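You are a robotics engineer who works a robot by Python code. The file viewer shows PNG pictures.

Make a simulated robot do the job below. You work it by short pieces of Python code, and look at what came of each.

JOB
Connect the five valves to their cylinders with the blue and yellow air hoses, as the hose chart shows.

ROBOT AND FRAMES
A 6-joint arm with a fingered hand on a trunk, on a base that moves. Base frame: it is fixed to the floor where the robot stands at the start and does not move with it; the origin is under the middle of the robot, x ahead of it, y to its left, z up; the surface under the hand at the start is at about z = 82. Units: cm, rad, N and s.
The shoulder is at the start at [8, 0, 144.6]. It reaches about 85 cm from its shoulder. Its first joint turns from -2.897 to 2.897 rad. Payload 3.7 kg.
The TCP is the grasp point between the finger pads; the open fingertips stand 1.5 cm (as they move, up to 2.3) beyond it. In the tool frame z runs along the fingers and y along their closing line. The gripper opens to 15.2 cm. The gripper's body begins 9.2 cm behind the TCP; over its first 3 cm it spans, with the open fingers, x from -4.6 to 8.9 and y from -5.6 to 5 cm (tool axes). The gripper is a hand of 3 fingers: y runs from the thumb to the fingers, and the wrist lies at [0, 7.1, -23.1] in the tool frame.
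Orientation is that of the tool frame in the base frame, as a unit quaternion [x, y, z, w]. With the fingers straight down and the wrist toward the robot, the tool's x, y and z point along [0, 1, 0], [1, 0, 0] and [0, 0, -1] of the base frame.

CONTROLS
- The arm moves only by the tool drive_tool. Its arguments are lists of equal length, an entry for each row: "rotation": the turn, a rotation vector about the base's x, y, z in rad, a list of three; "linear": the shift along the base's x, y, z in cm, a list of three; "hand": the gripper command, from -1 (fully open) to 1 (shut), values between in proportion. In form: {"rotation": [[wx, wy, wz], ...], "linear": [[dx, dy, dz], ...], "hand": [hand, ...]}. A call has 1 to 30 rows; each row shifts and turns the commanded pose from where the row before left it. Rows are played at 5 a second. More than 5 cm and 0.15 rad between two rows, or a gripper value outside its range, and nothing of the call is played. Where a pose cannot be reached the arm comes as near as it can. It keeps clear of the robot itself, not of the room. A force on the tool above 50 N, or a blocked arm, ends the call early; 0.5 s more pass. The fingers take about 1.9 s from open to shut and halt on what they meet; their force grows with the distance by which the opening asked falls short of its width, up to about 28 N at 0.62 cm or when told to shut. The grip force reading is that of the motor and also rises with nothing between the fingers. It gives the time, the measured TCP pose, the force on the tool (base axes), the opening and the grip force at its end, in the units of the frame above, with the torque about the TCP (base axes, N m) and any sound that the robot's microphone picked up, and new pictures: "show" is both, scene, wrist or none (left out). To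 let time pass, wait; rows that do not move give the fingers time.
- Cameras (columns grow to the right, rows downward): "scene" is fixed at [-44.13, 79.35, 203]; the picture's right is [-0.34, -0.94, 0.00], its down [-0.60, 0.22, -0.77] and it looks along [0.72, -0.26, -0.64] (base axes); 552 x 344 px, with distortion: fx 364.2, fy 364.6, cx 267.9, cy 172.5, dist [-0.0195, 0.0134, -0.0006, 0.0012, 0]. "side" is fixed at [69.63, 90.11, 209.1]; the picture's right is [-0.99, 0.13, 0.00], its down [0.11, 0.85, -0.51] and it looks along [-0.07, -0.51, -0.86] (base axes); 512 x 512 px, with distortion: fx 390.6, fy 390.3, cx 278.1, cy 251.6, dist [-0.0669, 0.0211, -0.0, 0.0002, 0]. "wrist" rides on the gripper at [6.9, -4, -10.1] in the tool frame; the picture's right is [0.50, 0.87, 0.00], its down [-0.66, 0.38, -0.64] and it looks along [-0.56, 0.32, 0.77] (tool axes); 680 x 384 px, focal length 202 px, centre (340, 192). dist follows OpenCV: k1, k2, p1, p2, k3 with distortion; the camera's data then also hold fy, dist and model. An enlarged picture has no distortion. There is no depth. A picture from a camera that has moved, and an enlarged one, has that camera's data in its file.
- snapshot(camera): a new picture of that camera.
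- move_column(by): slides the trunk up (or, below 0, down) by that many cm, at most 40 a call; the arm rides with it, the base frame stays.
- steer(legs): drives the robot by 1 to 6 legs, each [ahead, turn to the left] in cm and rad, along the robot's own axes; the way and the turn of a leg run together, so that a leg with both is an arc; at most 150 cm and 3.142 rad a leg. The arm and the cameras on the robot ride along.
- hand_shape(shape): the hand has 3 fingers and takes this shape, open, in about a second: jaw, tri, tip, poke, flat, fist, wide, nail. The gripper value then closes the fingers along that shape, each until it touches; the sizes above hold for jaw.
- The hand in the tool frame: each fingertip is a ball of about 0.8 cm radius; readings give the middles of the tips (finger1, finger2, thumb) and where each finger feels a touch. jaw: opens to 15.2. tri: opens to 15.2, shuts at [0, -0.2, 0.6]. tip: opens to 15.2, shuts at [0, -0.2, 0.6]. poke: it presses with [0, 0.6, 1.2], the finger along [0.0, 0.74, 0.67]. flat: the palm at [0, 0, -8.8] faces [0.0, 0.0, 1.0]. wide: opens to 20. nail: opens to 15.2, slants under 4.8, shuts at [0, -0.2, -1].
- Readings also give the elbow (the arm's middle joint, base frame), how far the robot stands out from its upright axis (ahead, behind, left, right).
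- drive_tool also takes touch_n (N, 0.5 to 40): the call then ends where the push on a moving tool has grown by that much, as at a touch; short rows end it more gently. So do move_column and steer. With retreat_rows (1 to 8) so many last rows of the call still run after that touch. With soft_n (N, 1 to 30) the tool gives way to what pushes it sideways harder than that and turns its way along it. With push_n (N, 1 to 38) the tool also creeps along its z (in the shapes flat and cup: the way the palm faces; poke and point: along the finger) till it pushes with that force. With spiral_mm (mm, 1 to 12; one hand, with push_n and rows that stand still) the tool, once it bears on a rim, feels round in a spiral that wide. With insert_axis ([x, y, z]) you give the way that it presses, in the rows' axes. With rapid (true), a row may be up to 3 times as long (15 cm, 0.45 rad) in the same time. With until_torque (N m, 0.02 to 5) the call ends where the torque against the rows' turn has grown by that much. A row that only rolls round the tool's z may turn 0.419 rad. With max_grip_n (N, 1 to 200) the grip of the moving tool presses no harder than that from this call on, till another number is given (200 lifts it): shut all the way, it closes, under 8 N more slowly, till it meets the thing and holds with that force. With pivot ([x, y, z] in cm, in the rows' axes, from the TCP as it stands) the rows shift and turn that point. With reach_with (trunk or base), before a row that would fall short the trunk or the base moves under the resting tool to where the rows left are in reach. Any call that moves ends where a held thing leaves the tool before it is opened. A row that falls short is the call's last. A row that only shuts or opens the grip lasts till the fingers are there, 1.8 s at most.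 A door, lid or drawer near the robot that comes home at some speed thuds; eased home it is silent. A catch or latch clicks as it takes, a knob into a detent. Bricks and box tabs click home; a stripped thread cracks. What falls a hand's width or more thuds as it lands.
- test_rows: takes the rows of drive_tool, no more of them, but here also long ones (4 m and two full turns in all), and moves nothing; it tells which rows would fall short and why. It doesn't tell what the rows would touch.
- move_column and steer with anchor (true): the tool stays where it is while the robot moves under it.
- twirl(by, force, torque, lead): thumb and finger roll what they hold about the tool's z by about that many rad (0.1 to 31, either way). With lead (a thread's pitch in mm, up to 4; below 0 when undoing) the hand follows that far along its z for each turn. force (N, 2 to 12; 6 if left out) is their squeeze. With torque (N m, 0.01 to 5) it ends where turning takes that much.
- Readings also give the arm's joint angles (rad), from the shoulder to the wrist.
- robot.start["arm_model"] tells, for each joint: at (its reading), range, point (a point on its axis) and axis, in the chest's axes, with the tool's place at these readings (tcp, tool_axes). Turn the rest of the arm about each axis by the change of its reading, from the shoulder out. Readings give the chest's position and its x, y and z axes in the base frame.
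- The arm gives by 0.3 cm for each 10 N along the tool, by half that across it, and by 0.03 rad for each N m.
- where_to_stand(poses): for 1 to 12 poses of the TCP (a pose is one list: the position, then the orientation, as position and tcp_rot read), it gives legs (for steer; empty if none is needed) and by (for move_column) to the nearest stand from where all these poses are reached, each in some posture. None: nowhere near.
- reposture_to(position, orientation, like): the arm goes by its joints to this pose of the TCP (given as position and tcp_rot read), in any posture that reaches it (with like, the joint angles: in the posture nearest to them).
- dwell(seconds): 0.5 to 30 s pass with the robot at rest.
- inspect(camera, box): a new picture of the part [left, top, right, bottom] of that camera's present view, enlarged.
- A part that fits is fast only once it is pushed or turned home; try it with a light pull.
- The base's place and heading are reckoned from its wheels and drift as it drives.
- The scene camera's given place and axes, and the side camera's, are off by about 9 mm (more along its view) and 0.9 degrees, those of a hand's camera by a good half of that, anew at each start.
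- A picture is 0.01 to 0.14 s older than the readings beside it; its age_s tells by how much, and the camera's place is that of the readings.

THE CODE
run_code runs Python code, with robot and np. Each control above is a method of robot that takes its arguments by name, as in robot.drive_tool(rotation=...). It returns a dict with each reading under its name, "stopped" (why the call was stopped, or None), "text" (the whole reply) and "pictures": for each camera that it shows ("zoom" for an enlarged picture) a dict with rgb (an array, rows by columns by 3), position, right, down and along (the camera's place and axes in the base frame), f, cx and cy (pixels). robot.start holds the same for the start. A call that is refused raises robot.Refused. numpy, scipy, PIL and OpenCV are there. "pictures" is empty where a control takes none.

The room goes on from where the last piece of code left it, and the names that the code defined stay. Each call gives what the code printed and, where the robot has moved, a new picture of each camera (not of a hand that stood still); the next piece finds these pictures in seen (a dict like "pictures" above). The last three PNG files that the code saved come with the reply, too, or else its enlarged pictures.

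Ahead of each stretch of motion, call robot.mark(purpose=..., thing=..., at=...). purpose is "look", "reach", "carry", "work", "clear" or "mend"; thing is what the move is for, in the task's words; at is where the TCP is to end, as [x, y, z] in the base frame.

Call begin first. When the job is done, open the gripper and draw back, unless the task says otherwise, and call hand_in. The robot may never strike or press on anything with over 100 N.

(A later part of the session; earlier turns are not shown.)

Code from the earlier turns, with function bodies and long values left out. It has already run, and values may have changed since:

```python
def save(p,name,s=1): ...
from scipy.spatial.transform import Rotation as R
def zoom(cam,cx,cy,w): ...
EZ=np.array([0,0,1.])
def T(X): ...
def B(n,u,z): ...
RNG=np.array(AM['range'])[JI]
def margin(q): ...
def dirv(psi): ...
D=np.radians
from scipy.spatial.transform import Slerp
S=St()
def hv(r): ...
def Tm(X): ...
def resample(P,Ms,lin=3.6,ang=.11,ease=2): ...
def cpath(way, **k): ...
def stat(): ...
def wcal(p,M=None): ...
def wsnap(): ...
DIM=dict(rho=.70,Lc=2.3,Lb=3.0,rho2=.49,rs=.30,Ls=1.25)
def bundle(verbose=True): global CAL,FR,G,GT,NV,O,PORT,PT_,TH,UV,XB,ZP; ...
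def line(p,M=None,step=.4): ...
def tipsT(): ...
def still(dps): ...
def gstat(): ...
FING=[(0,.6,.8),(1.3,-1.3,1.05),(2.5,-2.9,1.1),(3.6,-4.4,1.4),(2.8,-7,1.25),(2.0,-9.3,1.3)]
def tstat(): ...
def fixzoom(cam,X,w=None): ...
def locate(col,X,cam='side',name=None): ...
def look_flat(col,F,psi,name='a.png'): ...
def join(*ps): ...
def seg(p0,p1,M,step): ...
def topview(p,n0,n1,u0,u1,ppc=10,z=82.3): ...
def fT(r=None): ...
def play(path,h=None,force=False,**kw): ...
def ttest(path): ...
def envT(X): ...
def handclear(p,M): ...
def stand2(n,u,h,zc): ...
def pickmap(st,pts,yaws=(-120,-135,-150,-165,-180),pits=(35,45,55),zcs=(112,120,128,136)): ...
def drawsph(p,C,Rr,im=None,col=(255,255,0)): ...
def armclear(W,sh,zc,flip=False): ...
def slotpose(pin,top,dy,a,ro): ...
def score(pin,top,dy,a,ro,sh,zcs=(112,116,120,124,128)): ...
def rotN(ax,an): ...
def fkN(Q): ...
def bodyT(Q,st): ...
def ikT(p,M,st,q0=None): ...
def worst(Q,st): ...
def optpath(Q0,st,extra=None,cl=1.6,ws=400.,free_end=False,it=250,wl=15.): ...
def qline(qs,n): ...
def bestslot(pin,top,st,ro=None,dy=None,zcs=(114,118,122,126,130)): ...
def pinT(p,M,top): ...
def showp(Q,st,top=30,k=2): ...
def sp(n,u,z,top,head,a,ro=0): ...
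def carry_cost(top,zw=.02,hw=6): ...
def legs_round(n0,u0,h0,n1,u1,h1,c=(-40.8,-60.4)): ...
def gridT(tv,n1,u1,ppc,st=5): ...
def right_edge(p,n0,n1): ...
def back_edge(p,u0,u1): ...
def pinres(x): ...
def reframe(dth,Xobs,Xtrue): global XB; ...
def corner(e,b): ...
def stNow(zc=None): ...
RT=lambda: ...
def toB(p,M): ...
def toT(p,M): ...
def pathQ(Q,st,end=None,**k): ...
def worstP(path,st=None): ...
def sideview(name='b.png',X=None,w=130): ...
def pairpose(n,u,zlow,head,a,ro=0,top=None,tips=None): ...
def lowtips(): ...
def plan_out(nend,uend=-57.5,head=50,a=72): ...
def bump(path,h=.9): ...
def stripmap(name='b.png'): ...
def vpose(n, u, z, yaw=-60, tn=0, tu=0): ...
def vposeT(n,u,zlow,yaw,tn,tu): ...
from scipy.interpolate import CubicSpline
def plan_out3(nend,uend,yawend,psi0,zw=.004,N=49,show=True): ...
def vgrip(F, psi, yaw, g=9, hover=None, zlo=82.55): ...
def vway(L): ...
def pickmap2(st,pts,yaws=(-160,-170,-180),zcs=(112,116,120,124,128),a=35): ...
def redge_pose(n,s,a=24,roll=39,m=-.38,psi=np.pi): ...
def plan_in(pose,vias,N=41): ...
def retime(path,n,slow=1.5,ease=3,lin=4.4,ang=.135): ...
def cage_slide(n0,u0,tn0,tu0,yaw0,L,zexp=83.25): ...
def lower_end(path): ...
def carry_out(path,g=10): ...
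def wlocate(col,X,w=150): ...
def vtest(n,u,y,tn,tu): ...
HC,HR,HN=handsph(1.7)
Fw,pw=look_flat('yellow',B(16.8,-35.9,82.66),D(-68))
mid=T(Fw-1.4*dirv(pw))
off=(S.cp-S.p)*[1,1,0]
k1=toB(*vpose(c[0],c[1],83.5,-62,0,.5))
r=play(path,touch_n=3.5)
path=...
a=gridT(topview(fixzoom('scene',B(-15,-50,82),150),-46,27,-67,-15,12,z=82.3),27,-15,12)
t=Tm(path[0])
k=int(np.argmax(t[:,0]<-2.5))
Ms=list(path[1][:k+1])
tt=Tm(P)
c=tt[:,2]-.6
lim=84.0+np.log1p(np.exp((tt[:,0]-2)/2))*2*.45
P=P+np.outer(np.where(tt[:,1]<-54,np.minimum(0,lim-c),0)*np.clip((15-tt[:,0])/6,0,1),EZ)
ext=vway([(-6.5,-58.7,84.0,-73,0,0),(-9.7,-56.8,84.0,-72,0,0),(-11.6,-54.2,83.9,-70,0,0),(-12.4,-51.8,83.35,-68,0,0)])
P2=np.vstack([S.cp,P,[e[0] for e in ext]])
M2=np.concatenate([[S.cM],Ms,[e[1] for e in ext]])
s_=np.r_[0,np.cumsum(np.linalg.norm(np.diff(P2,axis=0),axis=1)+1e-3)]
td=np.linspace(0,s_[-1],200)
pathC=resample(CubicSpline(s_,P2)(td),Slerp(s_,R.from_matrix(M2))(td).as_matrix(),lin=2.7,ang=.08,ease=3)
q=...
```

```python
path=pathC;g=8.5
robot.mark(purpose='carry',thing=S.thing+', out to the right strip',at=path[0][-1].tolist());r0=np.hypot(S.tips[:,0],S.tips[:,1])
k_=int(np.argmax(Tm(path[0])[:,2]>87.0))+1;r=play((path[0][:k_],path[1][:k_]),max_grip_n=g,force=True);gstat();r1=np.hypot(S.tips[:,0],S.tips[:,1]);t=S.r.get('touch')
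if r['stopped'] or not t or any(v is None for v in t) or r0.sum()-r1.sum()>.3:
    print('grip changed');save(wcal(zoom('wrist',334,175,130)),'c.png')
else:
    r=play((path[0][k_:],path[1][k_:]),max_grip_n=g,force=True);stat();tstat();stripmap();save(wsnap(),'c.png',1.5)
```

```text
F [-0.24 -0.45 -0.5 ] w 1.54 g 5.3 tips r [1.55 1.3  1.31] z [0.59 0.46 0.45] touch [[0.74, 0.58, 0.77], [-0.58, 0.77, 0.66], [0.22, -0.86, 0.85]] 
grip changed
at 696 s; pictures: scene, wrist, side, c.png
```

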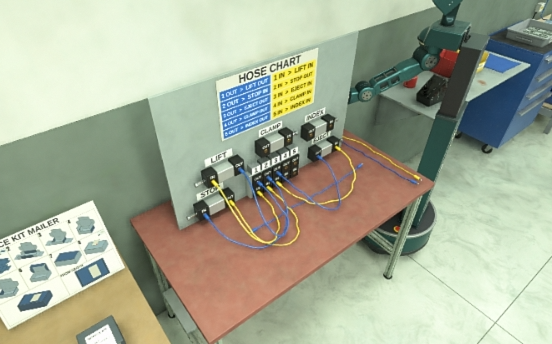

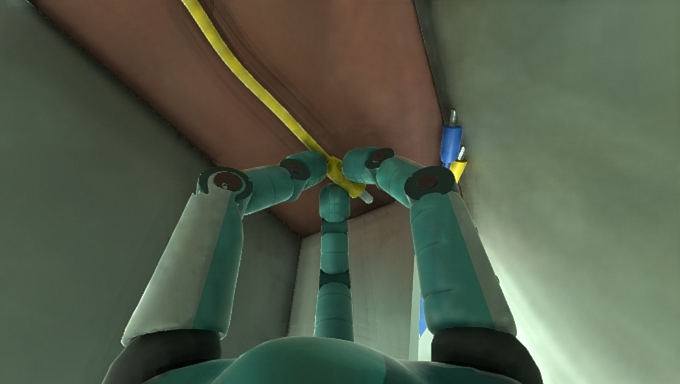

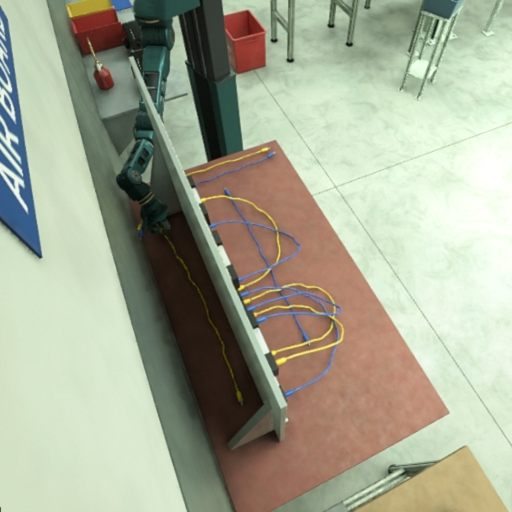

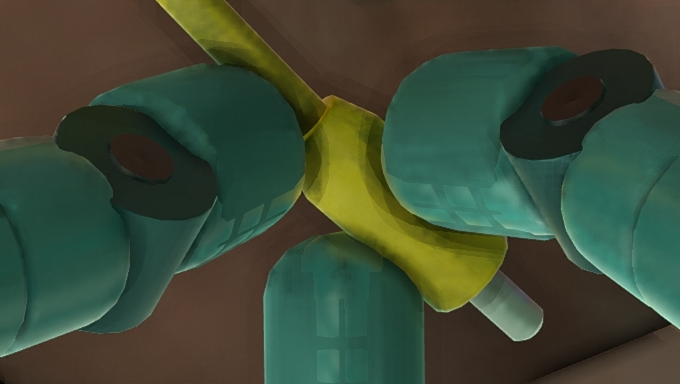

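```python
r=play((path[0][k_:],path[1][k_:]),max_grip_n=g,force=True);stat();tstat();stripmap();save(wsnap(),'c.png',1.5)
```

```text
STOP: stopped in row 5: the held thing left the tool; the commanded pose is now the measured one
T [ 17.24 -35.63  96.81] err [0. 0. 0.] 0.000 F [ 0.89 -0.16 -1.5 ] q [-0.74  0.98  1.04  0.54 -1.64  2.15] zc 127.88 tips r [1.21 1.3  0.83] z [0.49 0.46 0.35] grip 7.2 
F [ 0.89 -0.16 -1.5 ] w 1.3 g 7.2 tips r [1.21 1.3  0.83] z [0.49 0.46 0.35] touch [[0.76, 0.95, 1.38], [-0.71, 0.98, 1.39], None] 
 tips [[18.48, -35.52, 96.43], [16.62, -36.76, 96.3], [16.79, -34.97, 96.41]] touch [[18.52, -36.03, 95.55], [17.31, -36.86, 95.43]]
at 698 s; pictures: scene, wrist, side, b.png, c.png
```

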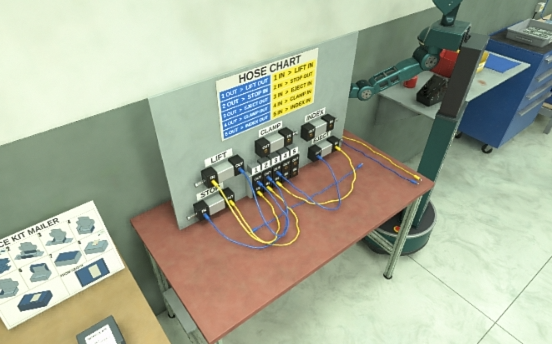

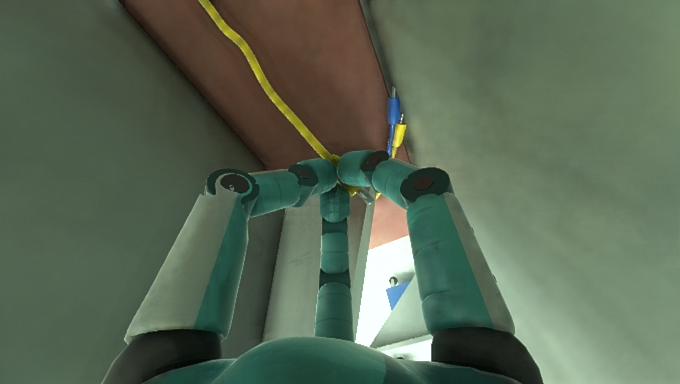

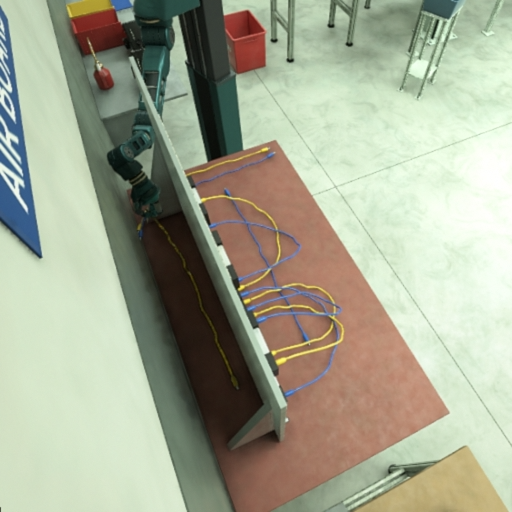

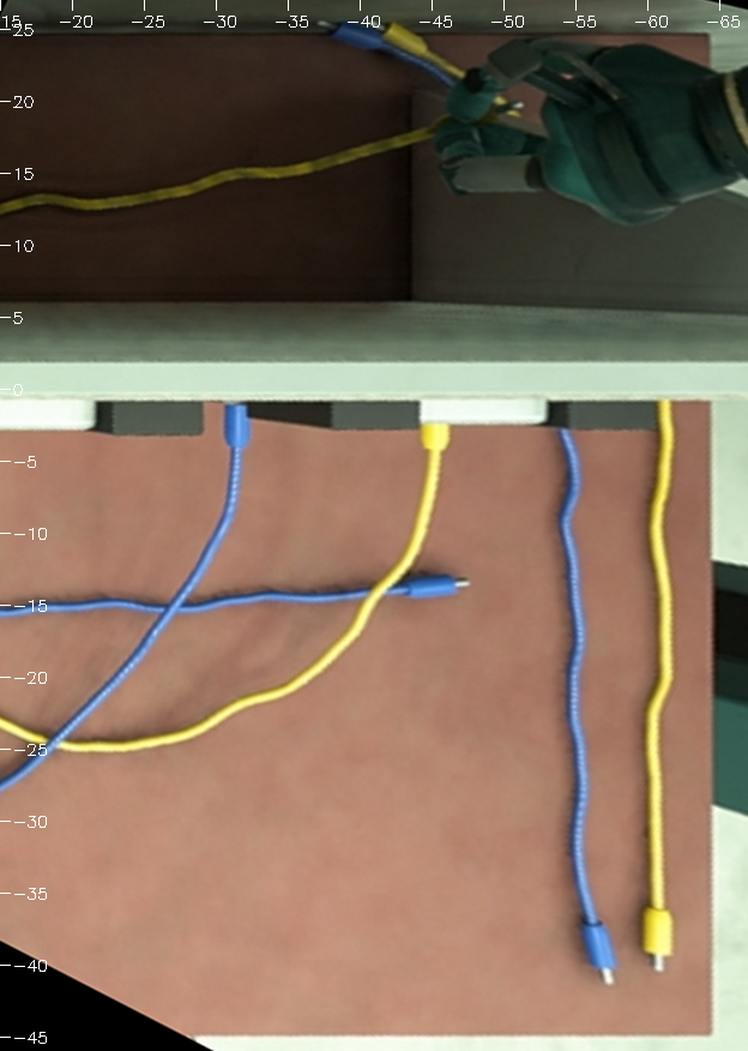

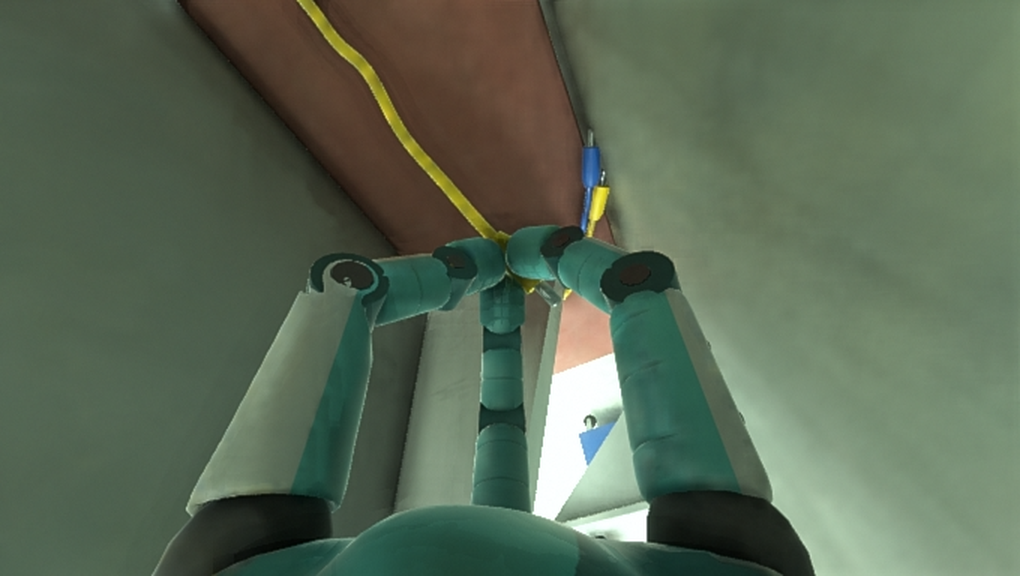

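```python
save(wcal(zoom('wrist',334,175,130)),'c.png');sideview('b.png',S.p+S.M@np.array([0,0,0]),70);print(S.r['text'])
```

```text
time: 697.4
position: [106.74, 2.21, 96.81]
tcp_rot: [0.905, 0.422, 0.045, 0.012]
force: [0.9, 0.1, -1.5]
torque: [-0.02, 0.01, -0.02]
grip_width: 1.3
finger_force: 7.2
shape: tip
fingertips: [[1.07, 0.56, 0.49], [-1.17, 0.57, 0.46], [-0.04, -0.83, 0.35]]
touch: [[0.76, 0.95, 1.38], [-0.71, 0.98, 1.39], -]
joint angles: [-0.745, 0.983, 0.0, 1.045, 0.536, -1.641, 2.152]
elbow: [104.16, -27.44, 111.79]
joints allow a turn about the tool's z of: [0.873, -0.698]
trunk travel left (down, up): [-64.0, 20.0]
robot x, y, heading: [90.89, -61.17, 0.594]
stands out: [55.8, 26.8, 52.2, 30.4]
chest position: [90.61, -61.16, 127.88]
chest axes: [[0.8296, 0.5584, -0.0007], [-0.5584, 0.8296, -0.0009], [0.0001, 0.0011, 1.0]]
stopped in row 5: the held thing left the tool; the commanded pose is now the measured one
at 700 s; pictures: c.png, b.png
```

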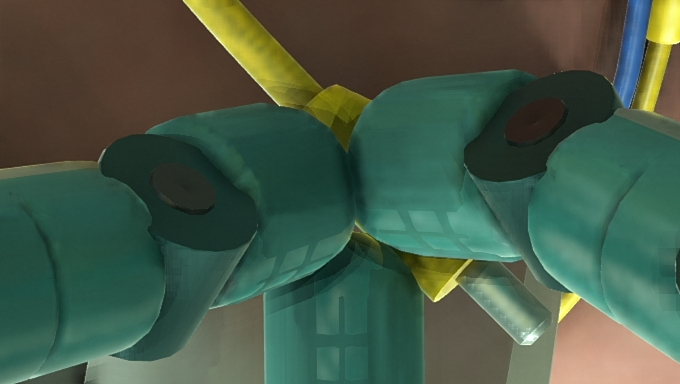

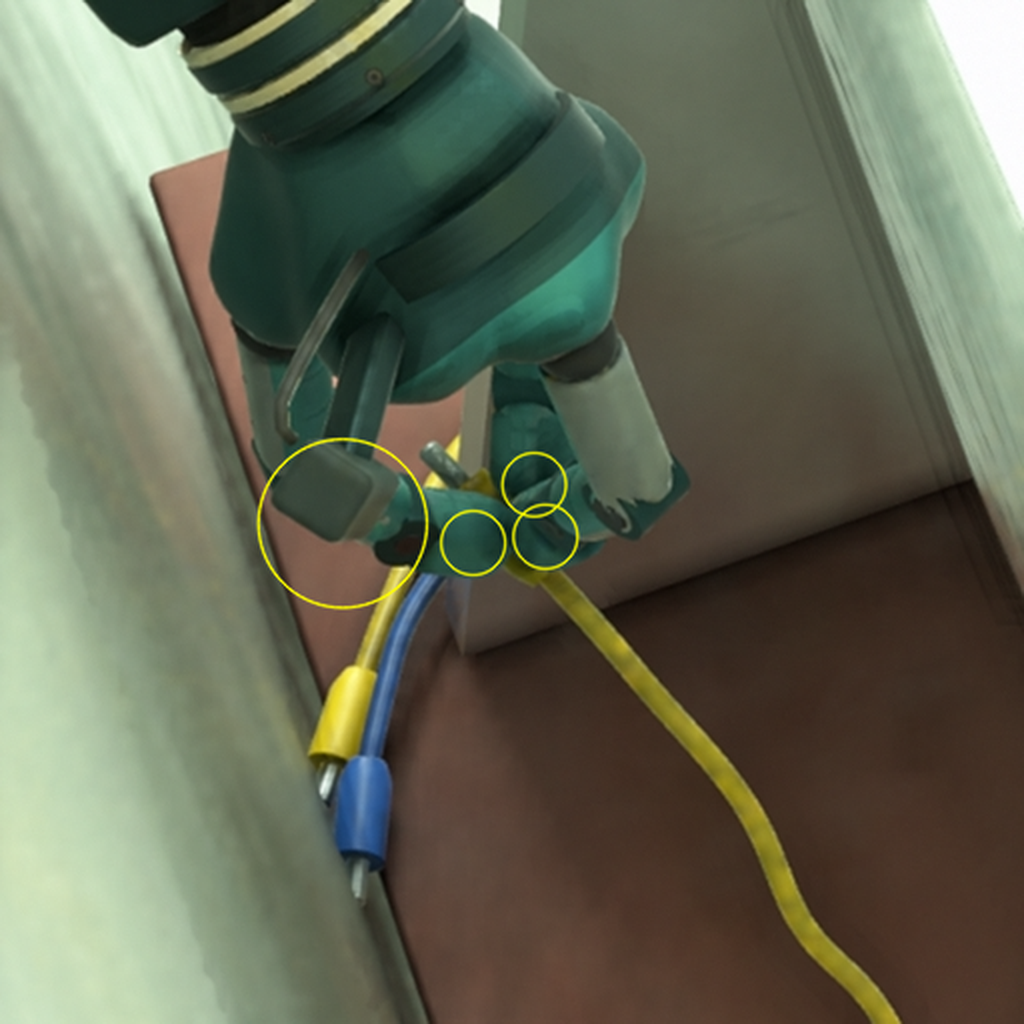

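```python
r=robot.dwell(seconds=0.5);print(r['time'],r['fingertips'],r['touch'],r['finger_force'],r['force'],r.get('heard'));save(wcal(zoom('wrist',334,175,130)),'c.png');print(DIM)
```

```text
700.3 [[0.88, 0.51, 0.4], [-1.17, 0.57, 0.46], [0.0, -0.71, 0.18]] [[0.57, 0.66, 1.13], [-0.67, 0.99, 1.41], None] 8.9 [0.3, -0.5, 0.2] None
{'rho': 0.7, 'Lc': 2.3, 'Lb': 3.0, 'rho2': 0.49, 'rs': 0.3, 'Ls': 1.25}
at 700 s; pictures: scene, wrist, side, c.png
```

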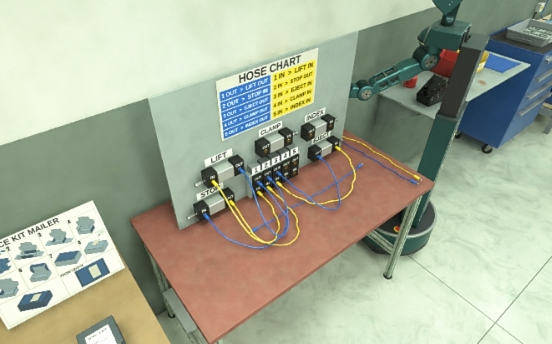

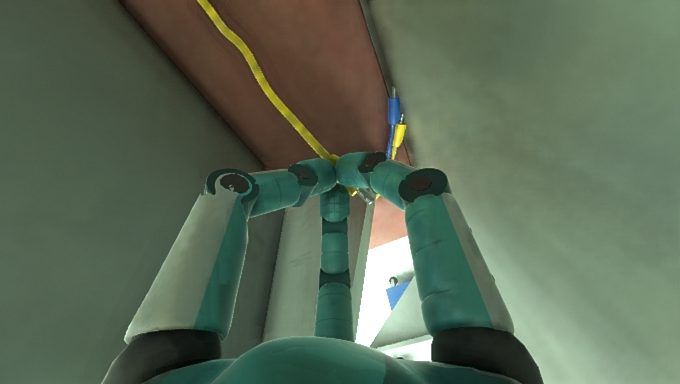

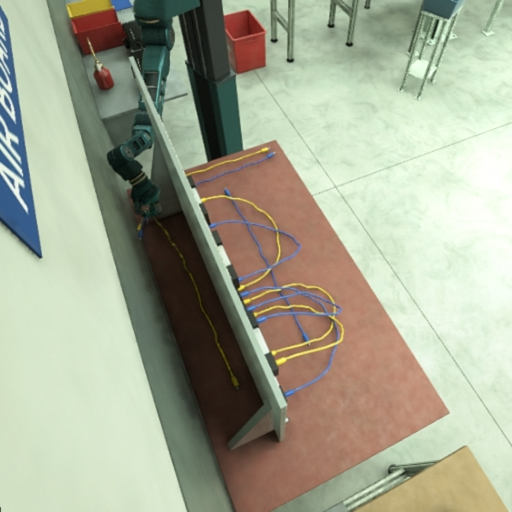

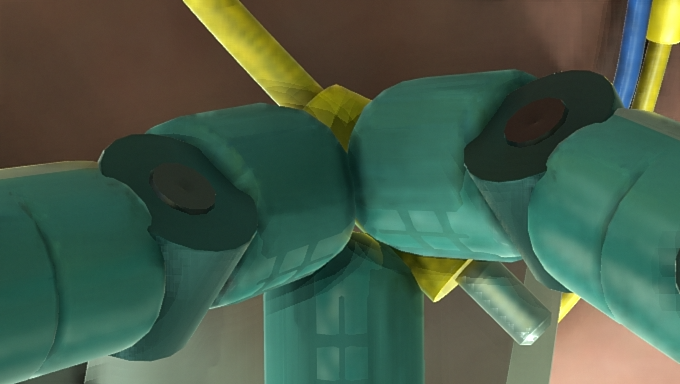

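```python
j=int(np.argmin(np.linalg.norm(pathC[0]-S.cp,axis=1)));P2=np.vstack([S.cp,pathC[0][j+1:]]);M2=np.concatenate([[S.cM],pathC[1][j+1:]])
path=resample(P2,M2,lin=2.5,ang=.08,ease=2);print(j,len(path[0]),Tm(path[0])[:3].round(1).tolist())
robot.mark(purpose='carry',thing=S.thing+', out to the right strip',at=path[0][-1].tolist())
r=play(path,force=True);stat();tstat();stripmap();save(wsnap(),'c.png',1.5)
```

```text
5 28 [[17.2, -35.9, 97.6], [17.2, -36.5, 99.1], [17.5, -37.6, 101.2]]
HEARD thud
T [-12.58 -51.98  84.12] err [-0.12 -0.22  0.17] 0.007 F [ 0.36  0.52 -0.9 ] q [-1.3   0.12  2.08  0.23 -1.54  2.85] zc 127.91 tips r [1.28 1.27 1.31] z [0.59 0.6  0.65] grip 0.0 
F [ 0.36  0.52 -0.9 ] w 1.01 g 0.0 tips r [1.28 1.27 1.31] z [0.59 0.6  0.65] touch None 
 tips [[-11.3, -52.06, 83.53], [-13.39, -52.96, 83.52], [-13.03, -50.75, 83.47]] touch None
at 706 s; pictures: scene, wrist, side, b.png, c.png
```

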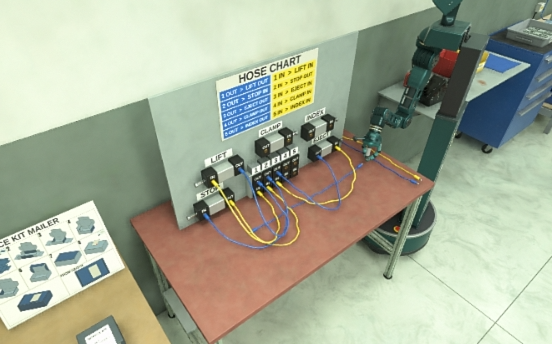

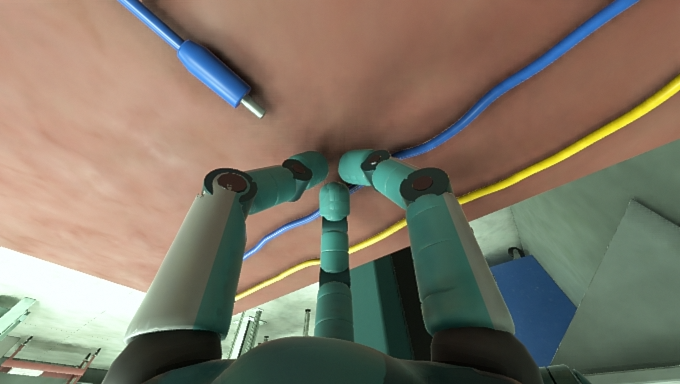

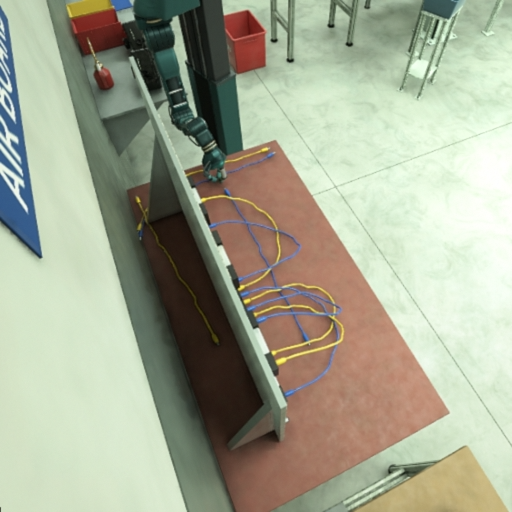

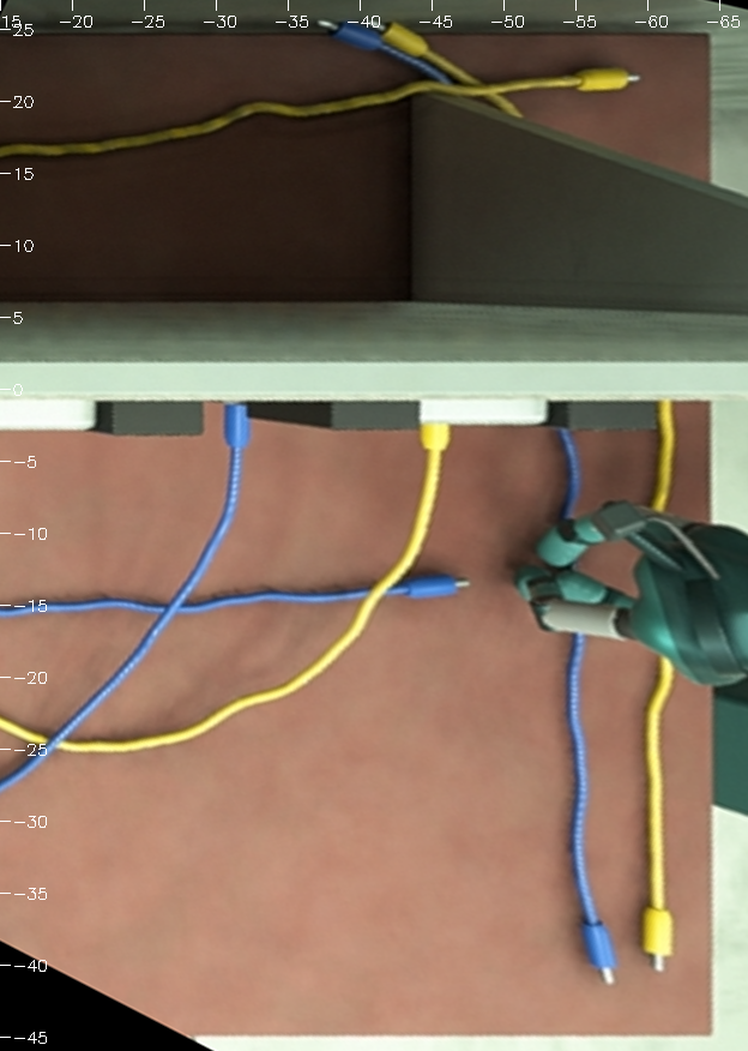

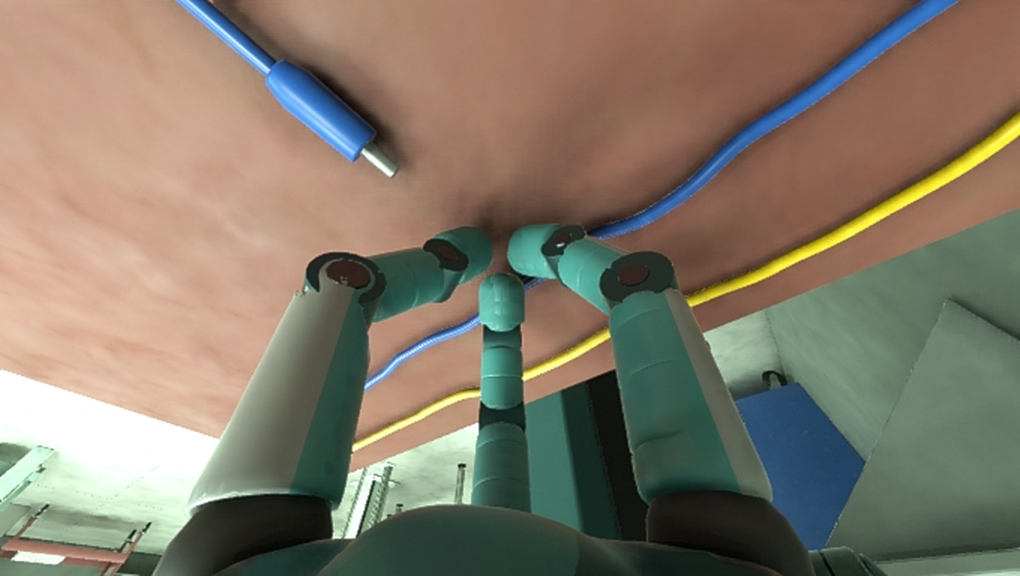

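```python
print(FING)
F,psi,im=locate('yellow',B(21.5,-57,82.7));print(T(F),np.degrees(psi));save(im,'a.png')
```

```text
[(0, 0.6, 0.8), (1.3, -1.3, 1.05), (2.5, -2.9, 1.1), (3.6, -4.4, 1.4), (2.8, -7, 1.25), (2.0, -9.3, 1.3)]
side F [ 21.58 -57.63] yaw -86.3 e 0.61
[ 21.58 -57.63  82.66] -86.34623318432423
at 706 s; pictures: a.png
```

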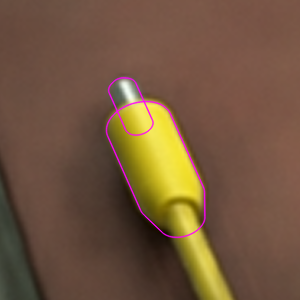

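```python
def handsph2(r):
    b=np.array([3.5,-9.3]);t=np.array([r,.6]);L1=np.hypot(1.6,4.9);L2=np.hypot(3.6,5.0);d=np.linalg.norm(t-b);a=np.arctan2(*(t-b))+np.arccos(np.clip((L1**2+d*d-L2**2)/(2*L1*d),-1,1));k=b+L1*np.array([np.sin(a),np.cos(a)])
    pts=[(t,.8),(t+.37*(k-t),1.05),(t+.7*(k-t),1.1),(k,1.4),((k+b)/2,1.25),(b,1.3)];C=[];Rr=[];N=[]
    for th in(30,150,270):
        e=np.array([np.cos(D(th)),np.sin(D(th)),0])
        for j,(p,rad) in enumerate(pts): C.append(e*p[0]+[0,0,p[1]]);Rr.append(rad);N.append('tip' if j<2 else 'finger')
    for c,rad,nm in(([0,0,-12],4.9,'palm'),([7.6,-4.4,-10.9],1.9,'cam'),([0,2.6,-17.7],3.7,'roll'),([0,7.07,-23.05],4.3,'wrist')): C.append(np.array(c));Rr.append(rad);N.append(nm)
    return np.array(C),np.array(Rr),N
def worstR(path,rs,show=False):
    global HC,HR,HN
    st=stNow();q=S.q;out=[];Q=[]
    for p,M,r_ in zip(path[0],path[1],np.broadcast_to(rs,len(path[0]))):
        q=ikT(*toT(p,M),st,q)
        if q is None: return 'far'
        HC,HR,HN=handsph2(r_);w=worst(q,st);out.append((w[0],len(out),w[2]));Q.append(q)
        if show: print(len(out)-1,T(p+M@[0,0,.6]).round(1),'r %.1f'%r_,q.round(2),w[::2])
    Q=np.array(Q);return min(out),'margin %.2f elbow %.2f'%(min(margin(q) for q in Q),Q[:,2].min()),len(Q)
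way=vway([(-10.5,-56,88.5,-52,0,2),(-3,-62,92,-22,0,4),(7,-62,92,18,0,3),(13.5,-58.5,89.5,48,0,0),(15.7,-56.5,86.3,60,-1,0)])
path=cpath(way,lin=3.4,ang=.14,ease=2);n_=len(path[0]);rs=np.interp(np.arange(n_),[0,n_*.4,n_-2],[1.3,2.0,7.6])
print(worstR(path,rs,True),ttest(path))
```

```text
0 [-12.2 -52.4  84.2] r 1.3 [-1.28  0.12  2.12  0.26 -1.57  2.82] (4.66, 'finger/table')
1 [-11.8 -53.7  85.9] r 1.4 [-1.25  0.11  2.2   0.32 -1.66  2.76] (6.33, 'finger/table')
2 [-10.8 -55.6  88.1] r 1.5 [-1.19  0.11  2.3   0.45 -1.79  2.66] (8.49, 'finger/table')
3 [ -9.4 -57.3  89.5] r 1.6 [-1.1   0.11  2.37  0.58 -1.91  2.56] (9.0, 'tip/table')
4 [ -7.5 -59.1  90.7] r 1.7 [-1.    0.13  2.42  0.74 -2.04  2.47] (8.99, 'cam/panel')
5 [ -5.5 -60.8  91.6] r 1.8 [-0.88  0.14  2.44  0.9  -2.16  2.39] (8.38, 'cam/panel')
6 [ -3.4 -61.9  92. ] r 1.9 [-0.79  0.17  2.42  1.04 -2.26  2.3 ] (7.93, 'cam/panel')
7 [ -1.4 -62.4  92. ] r 1.9 [-0.72  0.21  2.37  1.15 -2.35  2.21] (7.51, 'cam/panel')
8 [  0.5 -62.6  92. ] r 2.2 [-0.67  0.25  2.31  1.23 -2.44  2.12] (7.06, 'cam/panel')
9 [  2.5 -62.6  92. ] r 2.8 [-0.63  0.29  2.23  1.28 -2.53  2.02] (6.43, 'finger/panel')
10 [  4.4 -62.4  92. ] r 3.4 [-0.61  0.34  2.15  1.31 -2.62  1.91] (5.67, 'finger/panel')
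11 [  6.2 -62.1  92. ] r 4.0 [-0.6   0.38  2.08  1.3  -2.7   1.78] (5.11, 'finger/panel')
12 [  7.9 -61.8  91.9] r 4.6 [-0.59  0.43  1.99  1.25 -2.78  1.62] (4.69, 'finger/panel')
13 [  9.6 -61.   91.5] r 5.2 [-0.59  0.47  1.89  1.09 -2.85  1.35] (4.27, 'finger/panel')
14 [ 11.3 -60.1  90.8] r 5.8 [-0.6   0.52  1.77  0.77 -2.89  0.94] (3.82, 'wrist/wall')
15 [ 12.9 -59.   89.9] r 6.4 [-0.62  0.56  1.65  0.36 -2.88  0.45] (2.89, 'wrist/wall')
16 [ 14.3 -57.8  88.6] r 7.0 [-0.63  0.6   1.52  0.04 -2.82  0.04] (2.0, 'wrist/wall')
17 [ 15.3 -57.   87.1] r 7.6 [-0.63  0.62  1.42 -0.09 -2.74 -0.15] (1.35, 'finger/wall')
18 [ 15.7 -56.5  86.3] r 7.6 [-0.64  0.63  1.36 -0.14 -2.69 -0.22] (0.88, 'finger/wall')
((0.88, 18, 'finger/wall'), 'margin -0.88 elbow 1.36', 19) would fall short: row 5, 6, 7, 8, 9, 10, 11, 12, 13, 14, 15, 16, 17 (row 5: joint 5 at its end (1 is at the shoulder); short by 0.5 cm and 0.017 rad; no clear posture reaches the last pose from here; it does with the base 60.0 cm ahead and 0.0 to the left and the trunk moved by 15.0; with reach_with the robot looks for a place from which the rows are in reach)
at 706 s; pictures: scene, wrist, side
```

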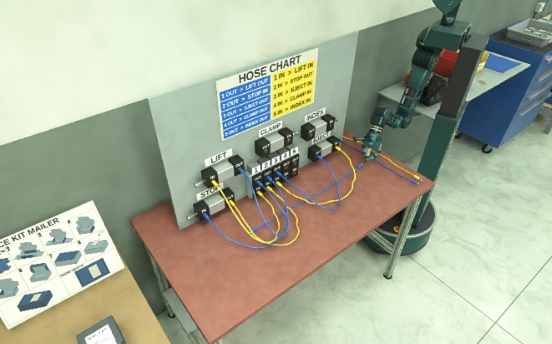

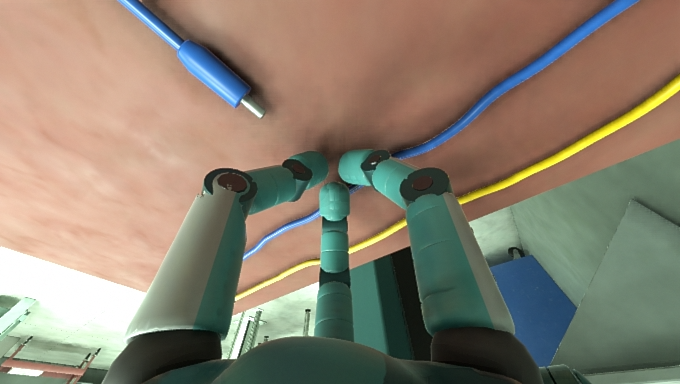

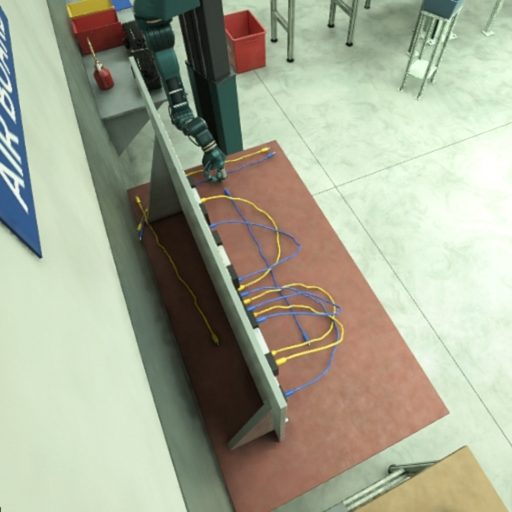

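```python
way=vway([(-10.5,-56.5,87.5,-66,0,1),(-2,-61.5,89.5,-64,0,2),(7,-61,89.5,-62,0,2),(13.5,-58,88,-62,0,0),(15.7,-56.4,85.8,-62,-1.5,0)])
path=cpath(way,lin=3.4,ang=.14,ease=2);n_=len(path[0]);rs=np.interp(np.arange(n_),[0,1,n_-3],[1.3,1.6,7.6])
print(worstR(path,rs,True),ttest(path))
rk=vway([(15.8,-56.3,83.5,-62,-2.5,0),(15.8,-56.2,83.55,-64,-1,0),(17.6,-55.9,83.6,-67,1.5,0)])
print(worstR((np.array([k[0] for k in rk]),np.array([k[1] for k in rk])),[7.6,4.2,2.15],True))
```

```text
0 [-12.3 -52.6  84.1] r 1.3 [-1.29  0.11  2.12  0.23 -1.57  2.85] (4.59, 'finger/table')
1 [-11.9 -54.2  85.6] r 1.6 [-1.28  0.09  2.22  0.25 -1.64  2.85] (6.13, 'finger/table')
2 [-10.5 -56.5  87.5] r 2.3 [-1.22  0.06  2.34  0.3  -1.74  2.82] (8.02, 'cam/panel')
3 [ -8.  -58.5  88.6] r 2.9 [-1.11  0.04  2.42  0.38 -1.81  2.76] (5.8, 'cam/panel')
4 [ -5.2 -60.2  89.2] r 3.6 [-0.97  0.03  2.47  0.48 -1.88  2.69] (3.91, 'cam/panel')
5 [ -2.1 -61.5  89.5] r 4.3 [-0.82  0.03  2.48  0.58 -1.93  2.61] (3.02, 'cam/panel')
6 [  1.2 -61.9  89.5] r 4.9 [-0.69  0.06  2.43  0.67 -1.97  2.52] (3.01, 'cam/panel')
7 [  4.6 -61.5  89.5] r 5.6 [-0.59  0.12  2.35  0.73 -2.    2.45] (3.59, 'cam/panel')
8 [  7.8 -60.8  89.5] r 6.3 [-0.52  0.19  2.25  0.76 -2.02  2.39] (3.38, 'finger/panel')
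9 [ 10.9 -59.5  88.9] r 6.9 [-0.48  0.26  2.13  0.76 -2.    2.33] (2.27, 'finger/panel')
10 [ 13.6 -57.9  87.9] r 7.6 [-0.47  0.33  1.98  0.73 -1.96  2.26] (3.03, 'tip/wall')
11 [ 15.1 -56.9  86.6] r 7.6 [-0.45  0.35  1.87  0.73 -1.91  2.21] (1.48, 'finger/wall')
12 [ 15.7 -56.4  85.8] r 7.6 [-0.45  0.37  1.81  0.73 -1.88  2.18] (0.83, 'finger/wall')
((0.83, 12, 'finger/wall'), 'margin -0.01 elbow 1.81', 13) every row is in reach
0 [ 15.8 -56.3  83.5] r 7.6 [-0.44  0.35  1.74  0.73 -1.83  2.13] (0.63, 'finger/wall')
1 [ 15.8 -56.2  83.6] r 4.2 [-0.46  0.33  1.77  0.69 -1.8   2.15] (1.31, 'finger/wall')
2 [ 17.6 -55.9  83.6] r 2.1 [-0.45  0.35  1.76  0.64 -1.76  2.15] (0.63, 'cam/wall')
((0.63, 0, 'finger/wall'), 'margin 0.18 elbow 1.74', 3)
at 706 s; pictures: scene, wrist, side
```

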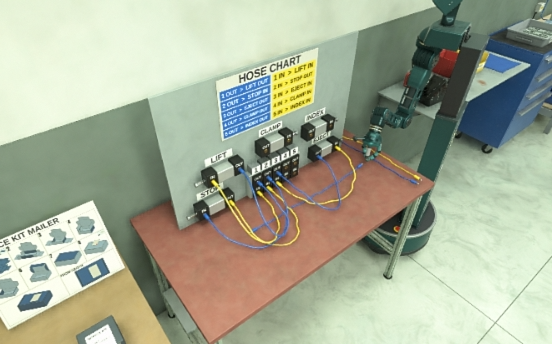

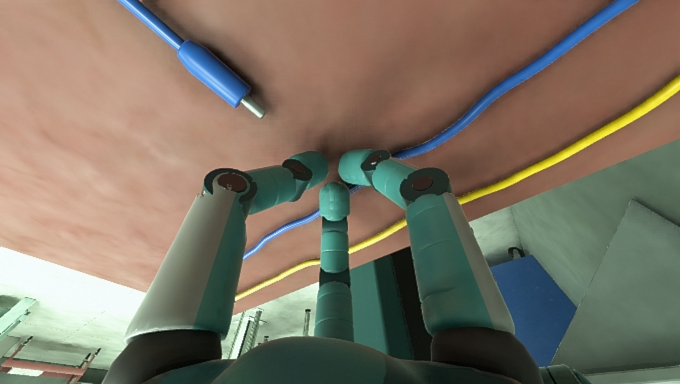

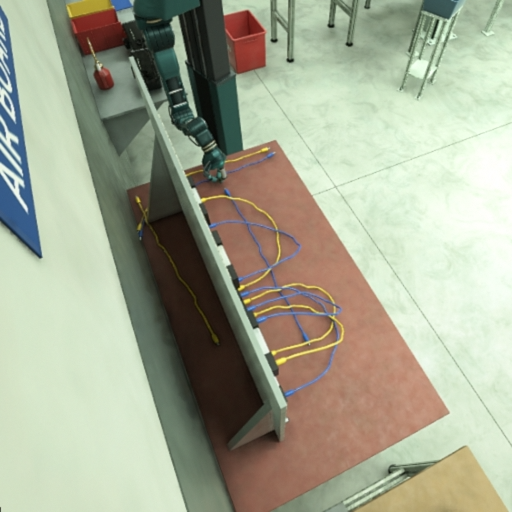

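```python
way=vway([(-10.5,-56.5,86.5,-66,0,1),(-2,-61.3,87.2,-65,0,2),(7,-60.5,87,-63,0,2),(12.8,-58,86.3,-62,0,1),(15.2,-56.4,85.2,-62,-1.5,0)])
path=cpath(way,lin=3.2,ang=.14,ease=2);n_=len(path[0]);rs=np.interp(np.arange(n_),[0,2,n_-3],[1.3,2.0,7.6])
print(worstR(path,rs),ttest(path))
robot.mark(purpose='mend',thing='dropped yellow plug by the wall',at=way[-1][0].tolist())
r=play(path,[hv(v) for v in rs],max_grip_n=8);stat();tstat()
Fw,pw,e=wlocate('yellow',B(21.5,-57,82.7),120);save(wsnap(),'c.png',1.5);sideview('b.png',B(18,-56,88),80)
```

```text
((1.33, 12, 'finger/wall'), 'margin 0.08 elbow 1.81', 13) every row is in reach
T [ 15.22 -56.45  86.04] err [ 0.02 -0.04  0.24] 0.011 F [ 0.57 -0.17  0.  ] q [-0.46  0.35  1.82  0.73 -1.87  2.17] zc 127.91 tips r [7.52 7.51 7.45] z [0.79 0.57 0.56] grip 0.0 
F [ 0.57 -0.17  0.  ] w 12.71 g 0.0 tips r [7.52 7.51 7.45] z [0.79 0.57 0.56] touch None 
 tips [[22.72, -56.7, 85.08], [11.41, -62.92, 85.53], [11.69, -49.88, 85.58]] touch None
F [ 21.26 -55.08] yaw 92.5 e 0.94
at 709 s; pictures: scene, wrist, side, a.png, c.png, b.png
```

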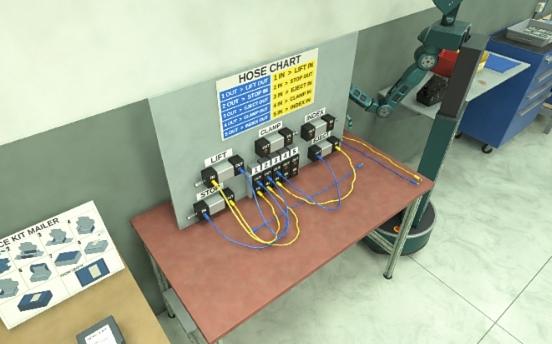

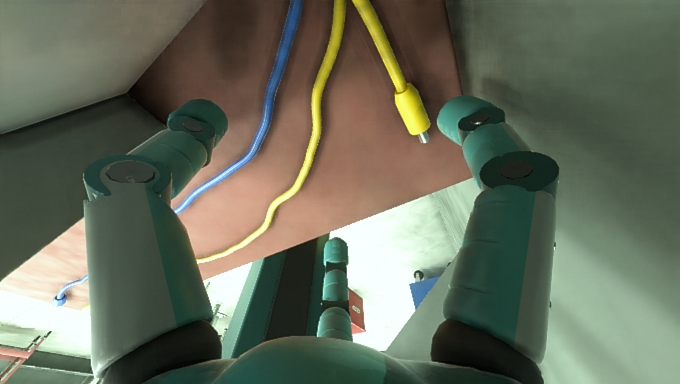

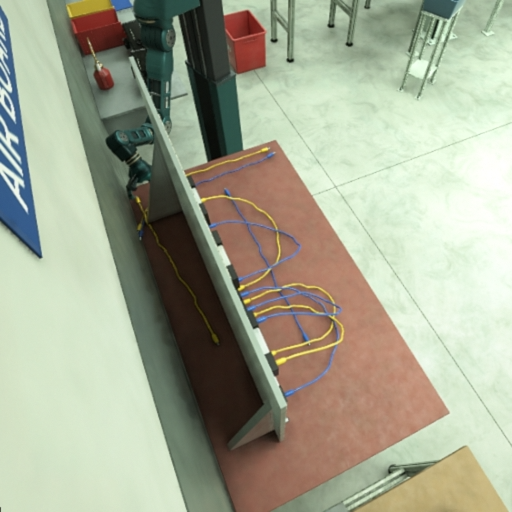

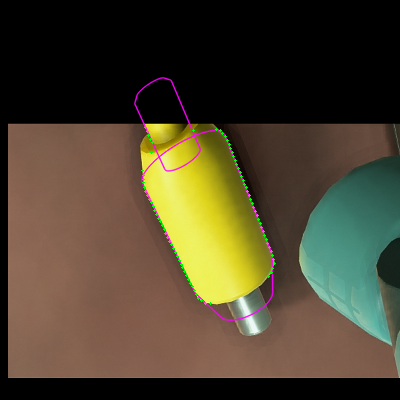

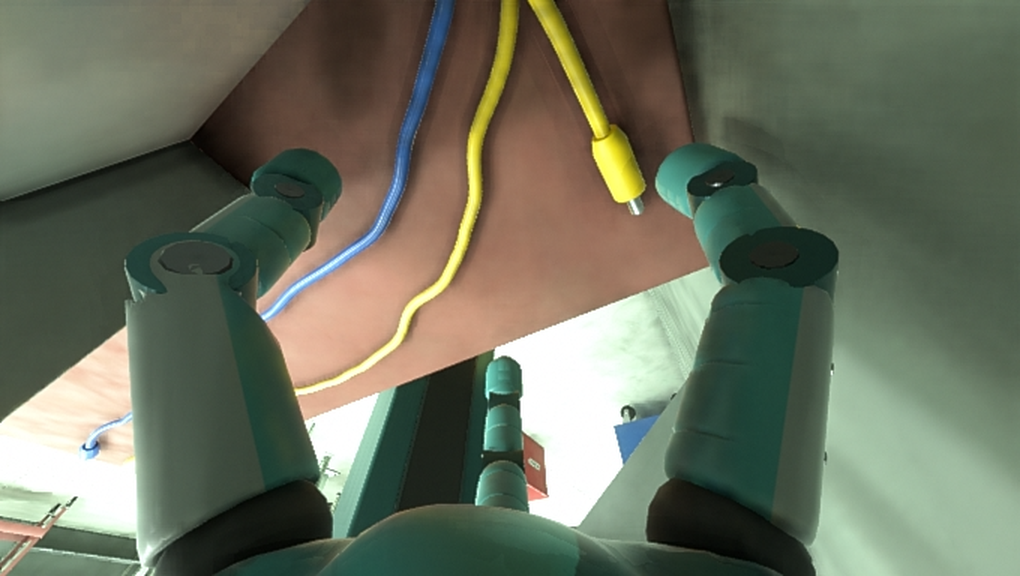

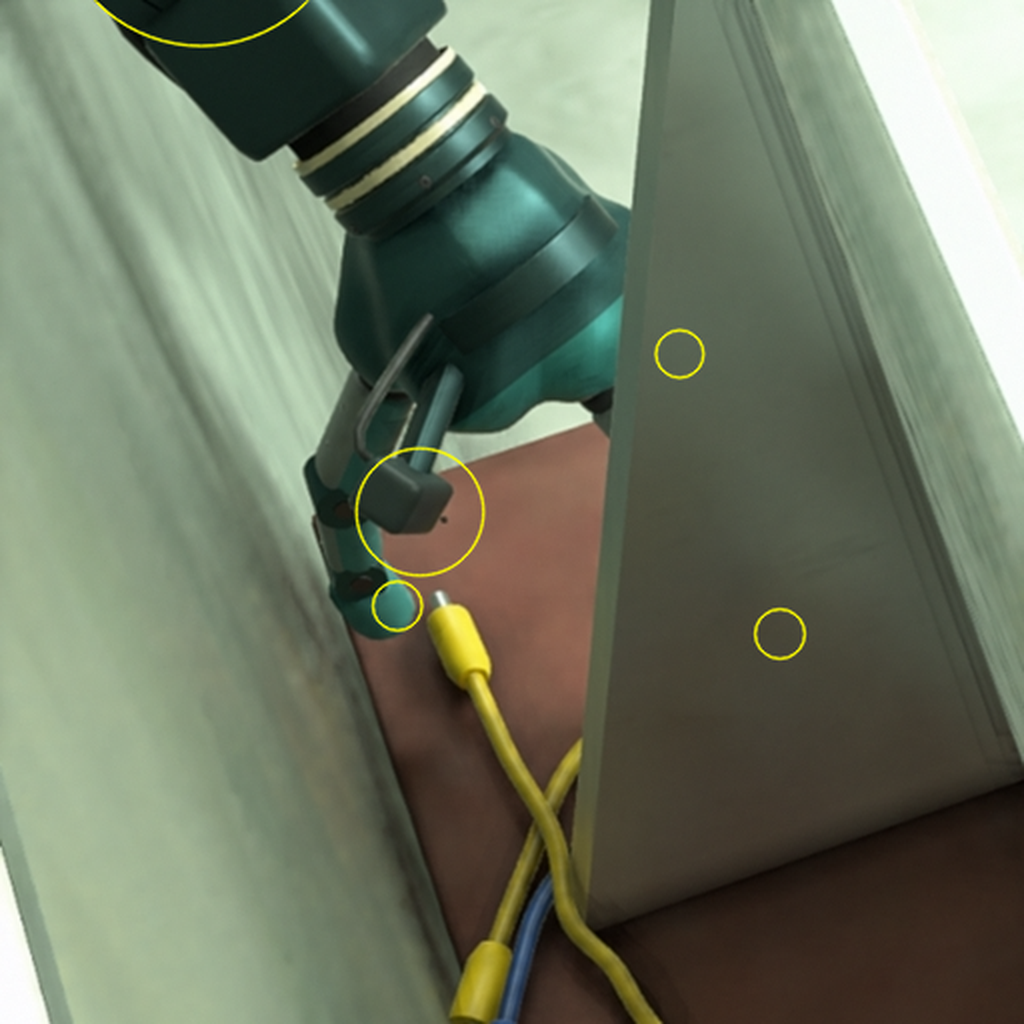

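```python
Fw,pw=look_flat('yellow',B(21.4,-57.5,82.66),D(-87))
pc_=wcal(wsnap());a=gridT(topview(pc_,2,27,-67,-42,30,z=82.3),27,-42,30);save(a,'b.png',1)
```

```text
flat [ 21.37 -57.5 ] yaw -87.5 shift [-0.03  0.  ] inl 107 e 0.89
at 709 s; pictures: a.png, b.png
```

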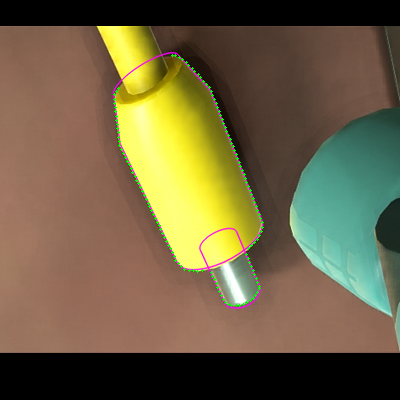

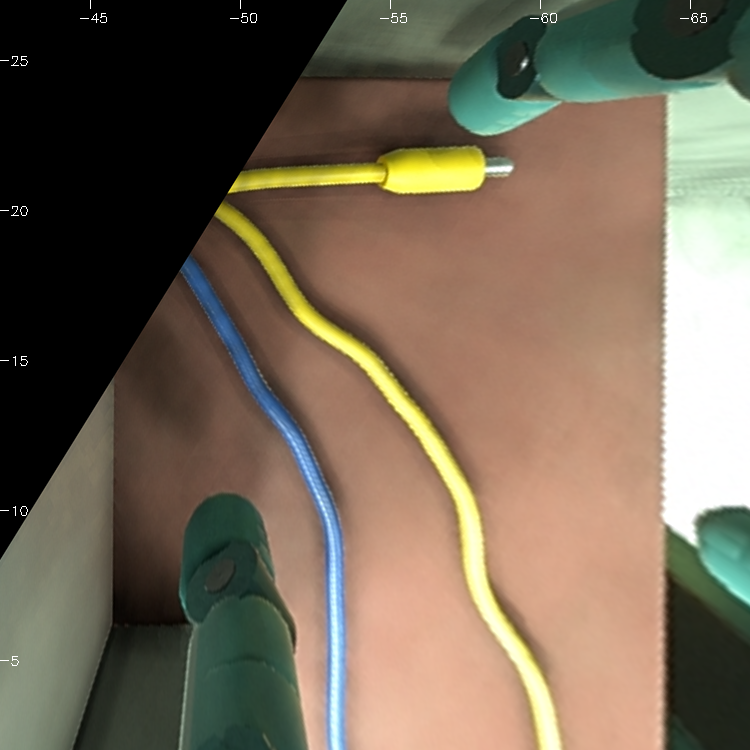

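```python
off=(S.cp-S.p)*[1,1,0]
k1=toB(*vpose(15.35,-56.05,83.55,-62,-1.8,0));k1=(k1[0]+off,k1[1])
robot.mark(purpose='mend',thing='dropped yellow plug by the wall',at=B(17.4,-55.7,83.6).tolist())
r=play(line(k1[0],k1[1],.5),touch_n=3.0);tstat();print(r['stopped'])
if not r['stopped']:
    way=[(p+off,M) for p,M in vway([(15.35,-56.0,83.5,-63,-1.5,0),(15.5,-55.8,83.45,-65,-.5,0),(17.4,-55.6,83.45,-68,1.0,0)])]
    P=[];Ms=[];rs=[]
    prev=(S.cp,S.cM);rp=7.6
    for (p,M),r_,k in zip(way,(5.9,4.2,2.15),(3,3,5)):
        for i in range(1,k+1):
            f=i/k;P.append(prev[0]+f*(p-prev[0]));Ms.append(Slerp([0,1],R.from_matrix([prev[1],M]))(f).as_matrix());rs.append(rp+f*(r_-rp))
        prev=(p,M);rp=r_
    path=(np.array(P),np.array(Ms));print(worstR(path,rs))
    r=play(path,[hv(v) for v in rs],max_grip_n=8);tstat();save(wcal(zoom('wrist',334,175,160)),'c.png')
```

```text
F [ 0.57 -0.17  0.5 ] w 13.56 g 0.1 tips r [7.65 7.6  7.6 ] z [0.74 0.66 0.57] touch None 
 tips [[23.0, -56.28, 83.2], [11.4, -62.64, 83.7], [11.69, -49.49, 83.76]] touch None
None
((0.61, 10, 'cam/wall'), 'margin 0.19 elbow 1.75', 11)
F [-0.22 -0.04  0.5 ] w 2.79 g 0.1 tips r [2.39 2.2  2.12] z [0.62 0.55 0.54] touch None 
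 tips [[19.68, -56.02, 83.61], [15.92, -57.32, 83.62], [16.48, -53.67, 83.64]] touch None
at 713 s; pictures: scene, wrist, side, c.png
```

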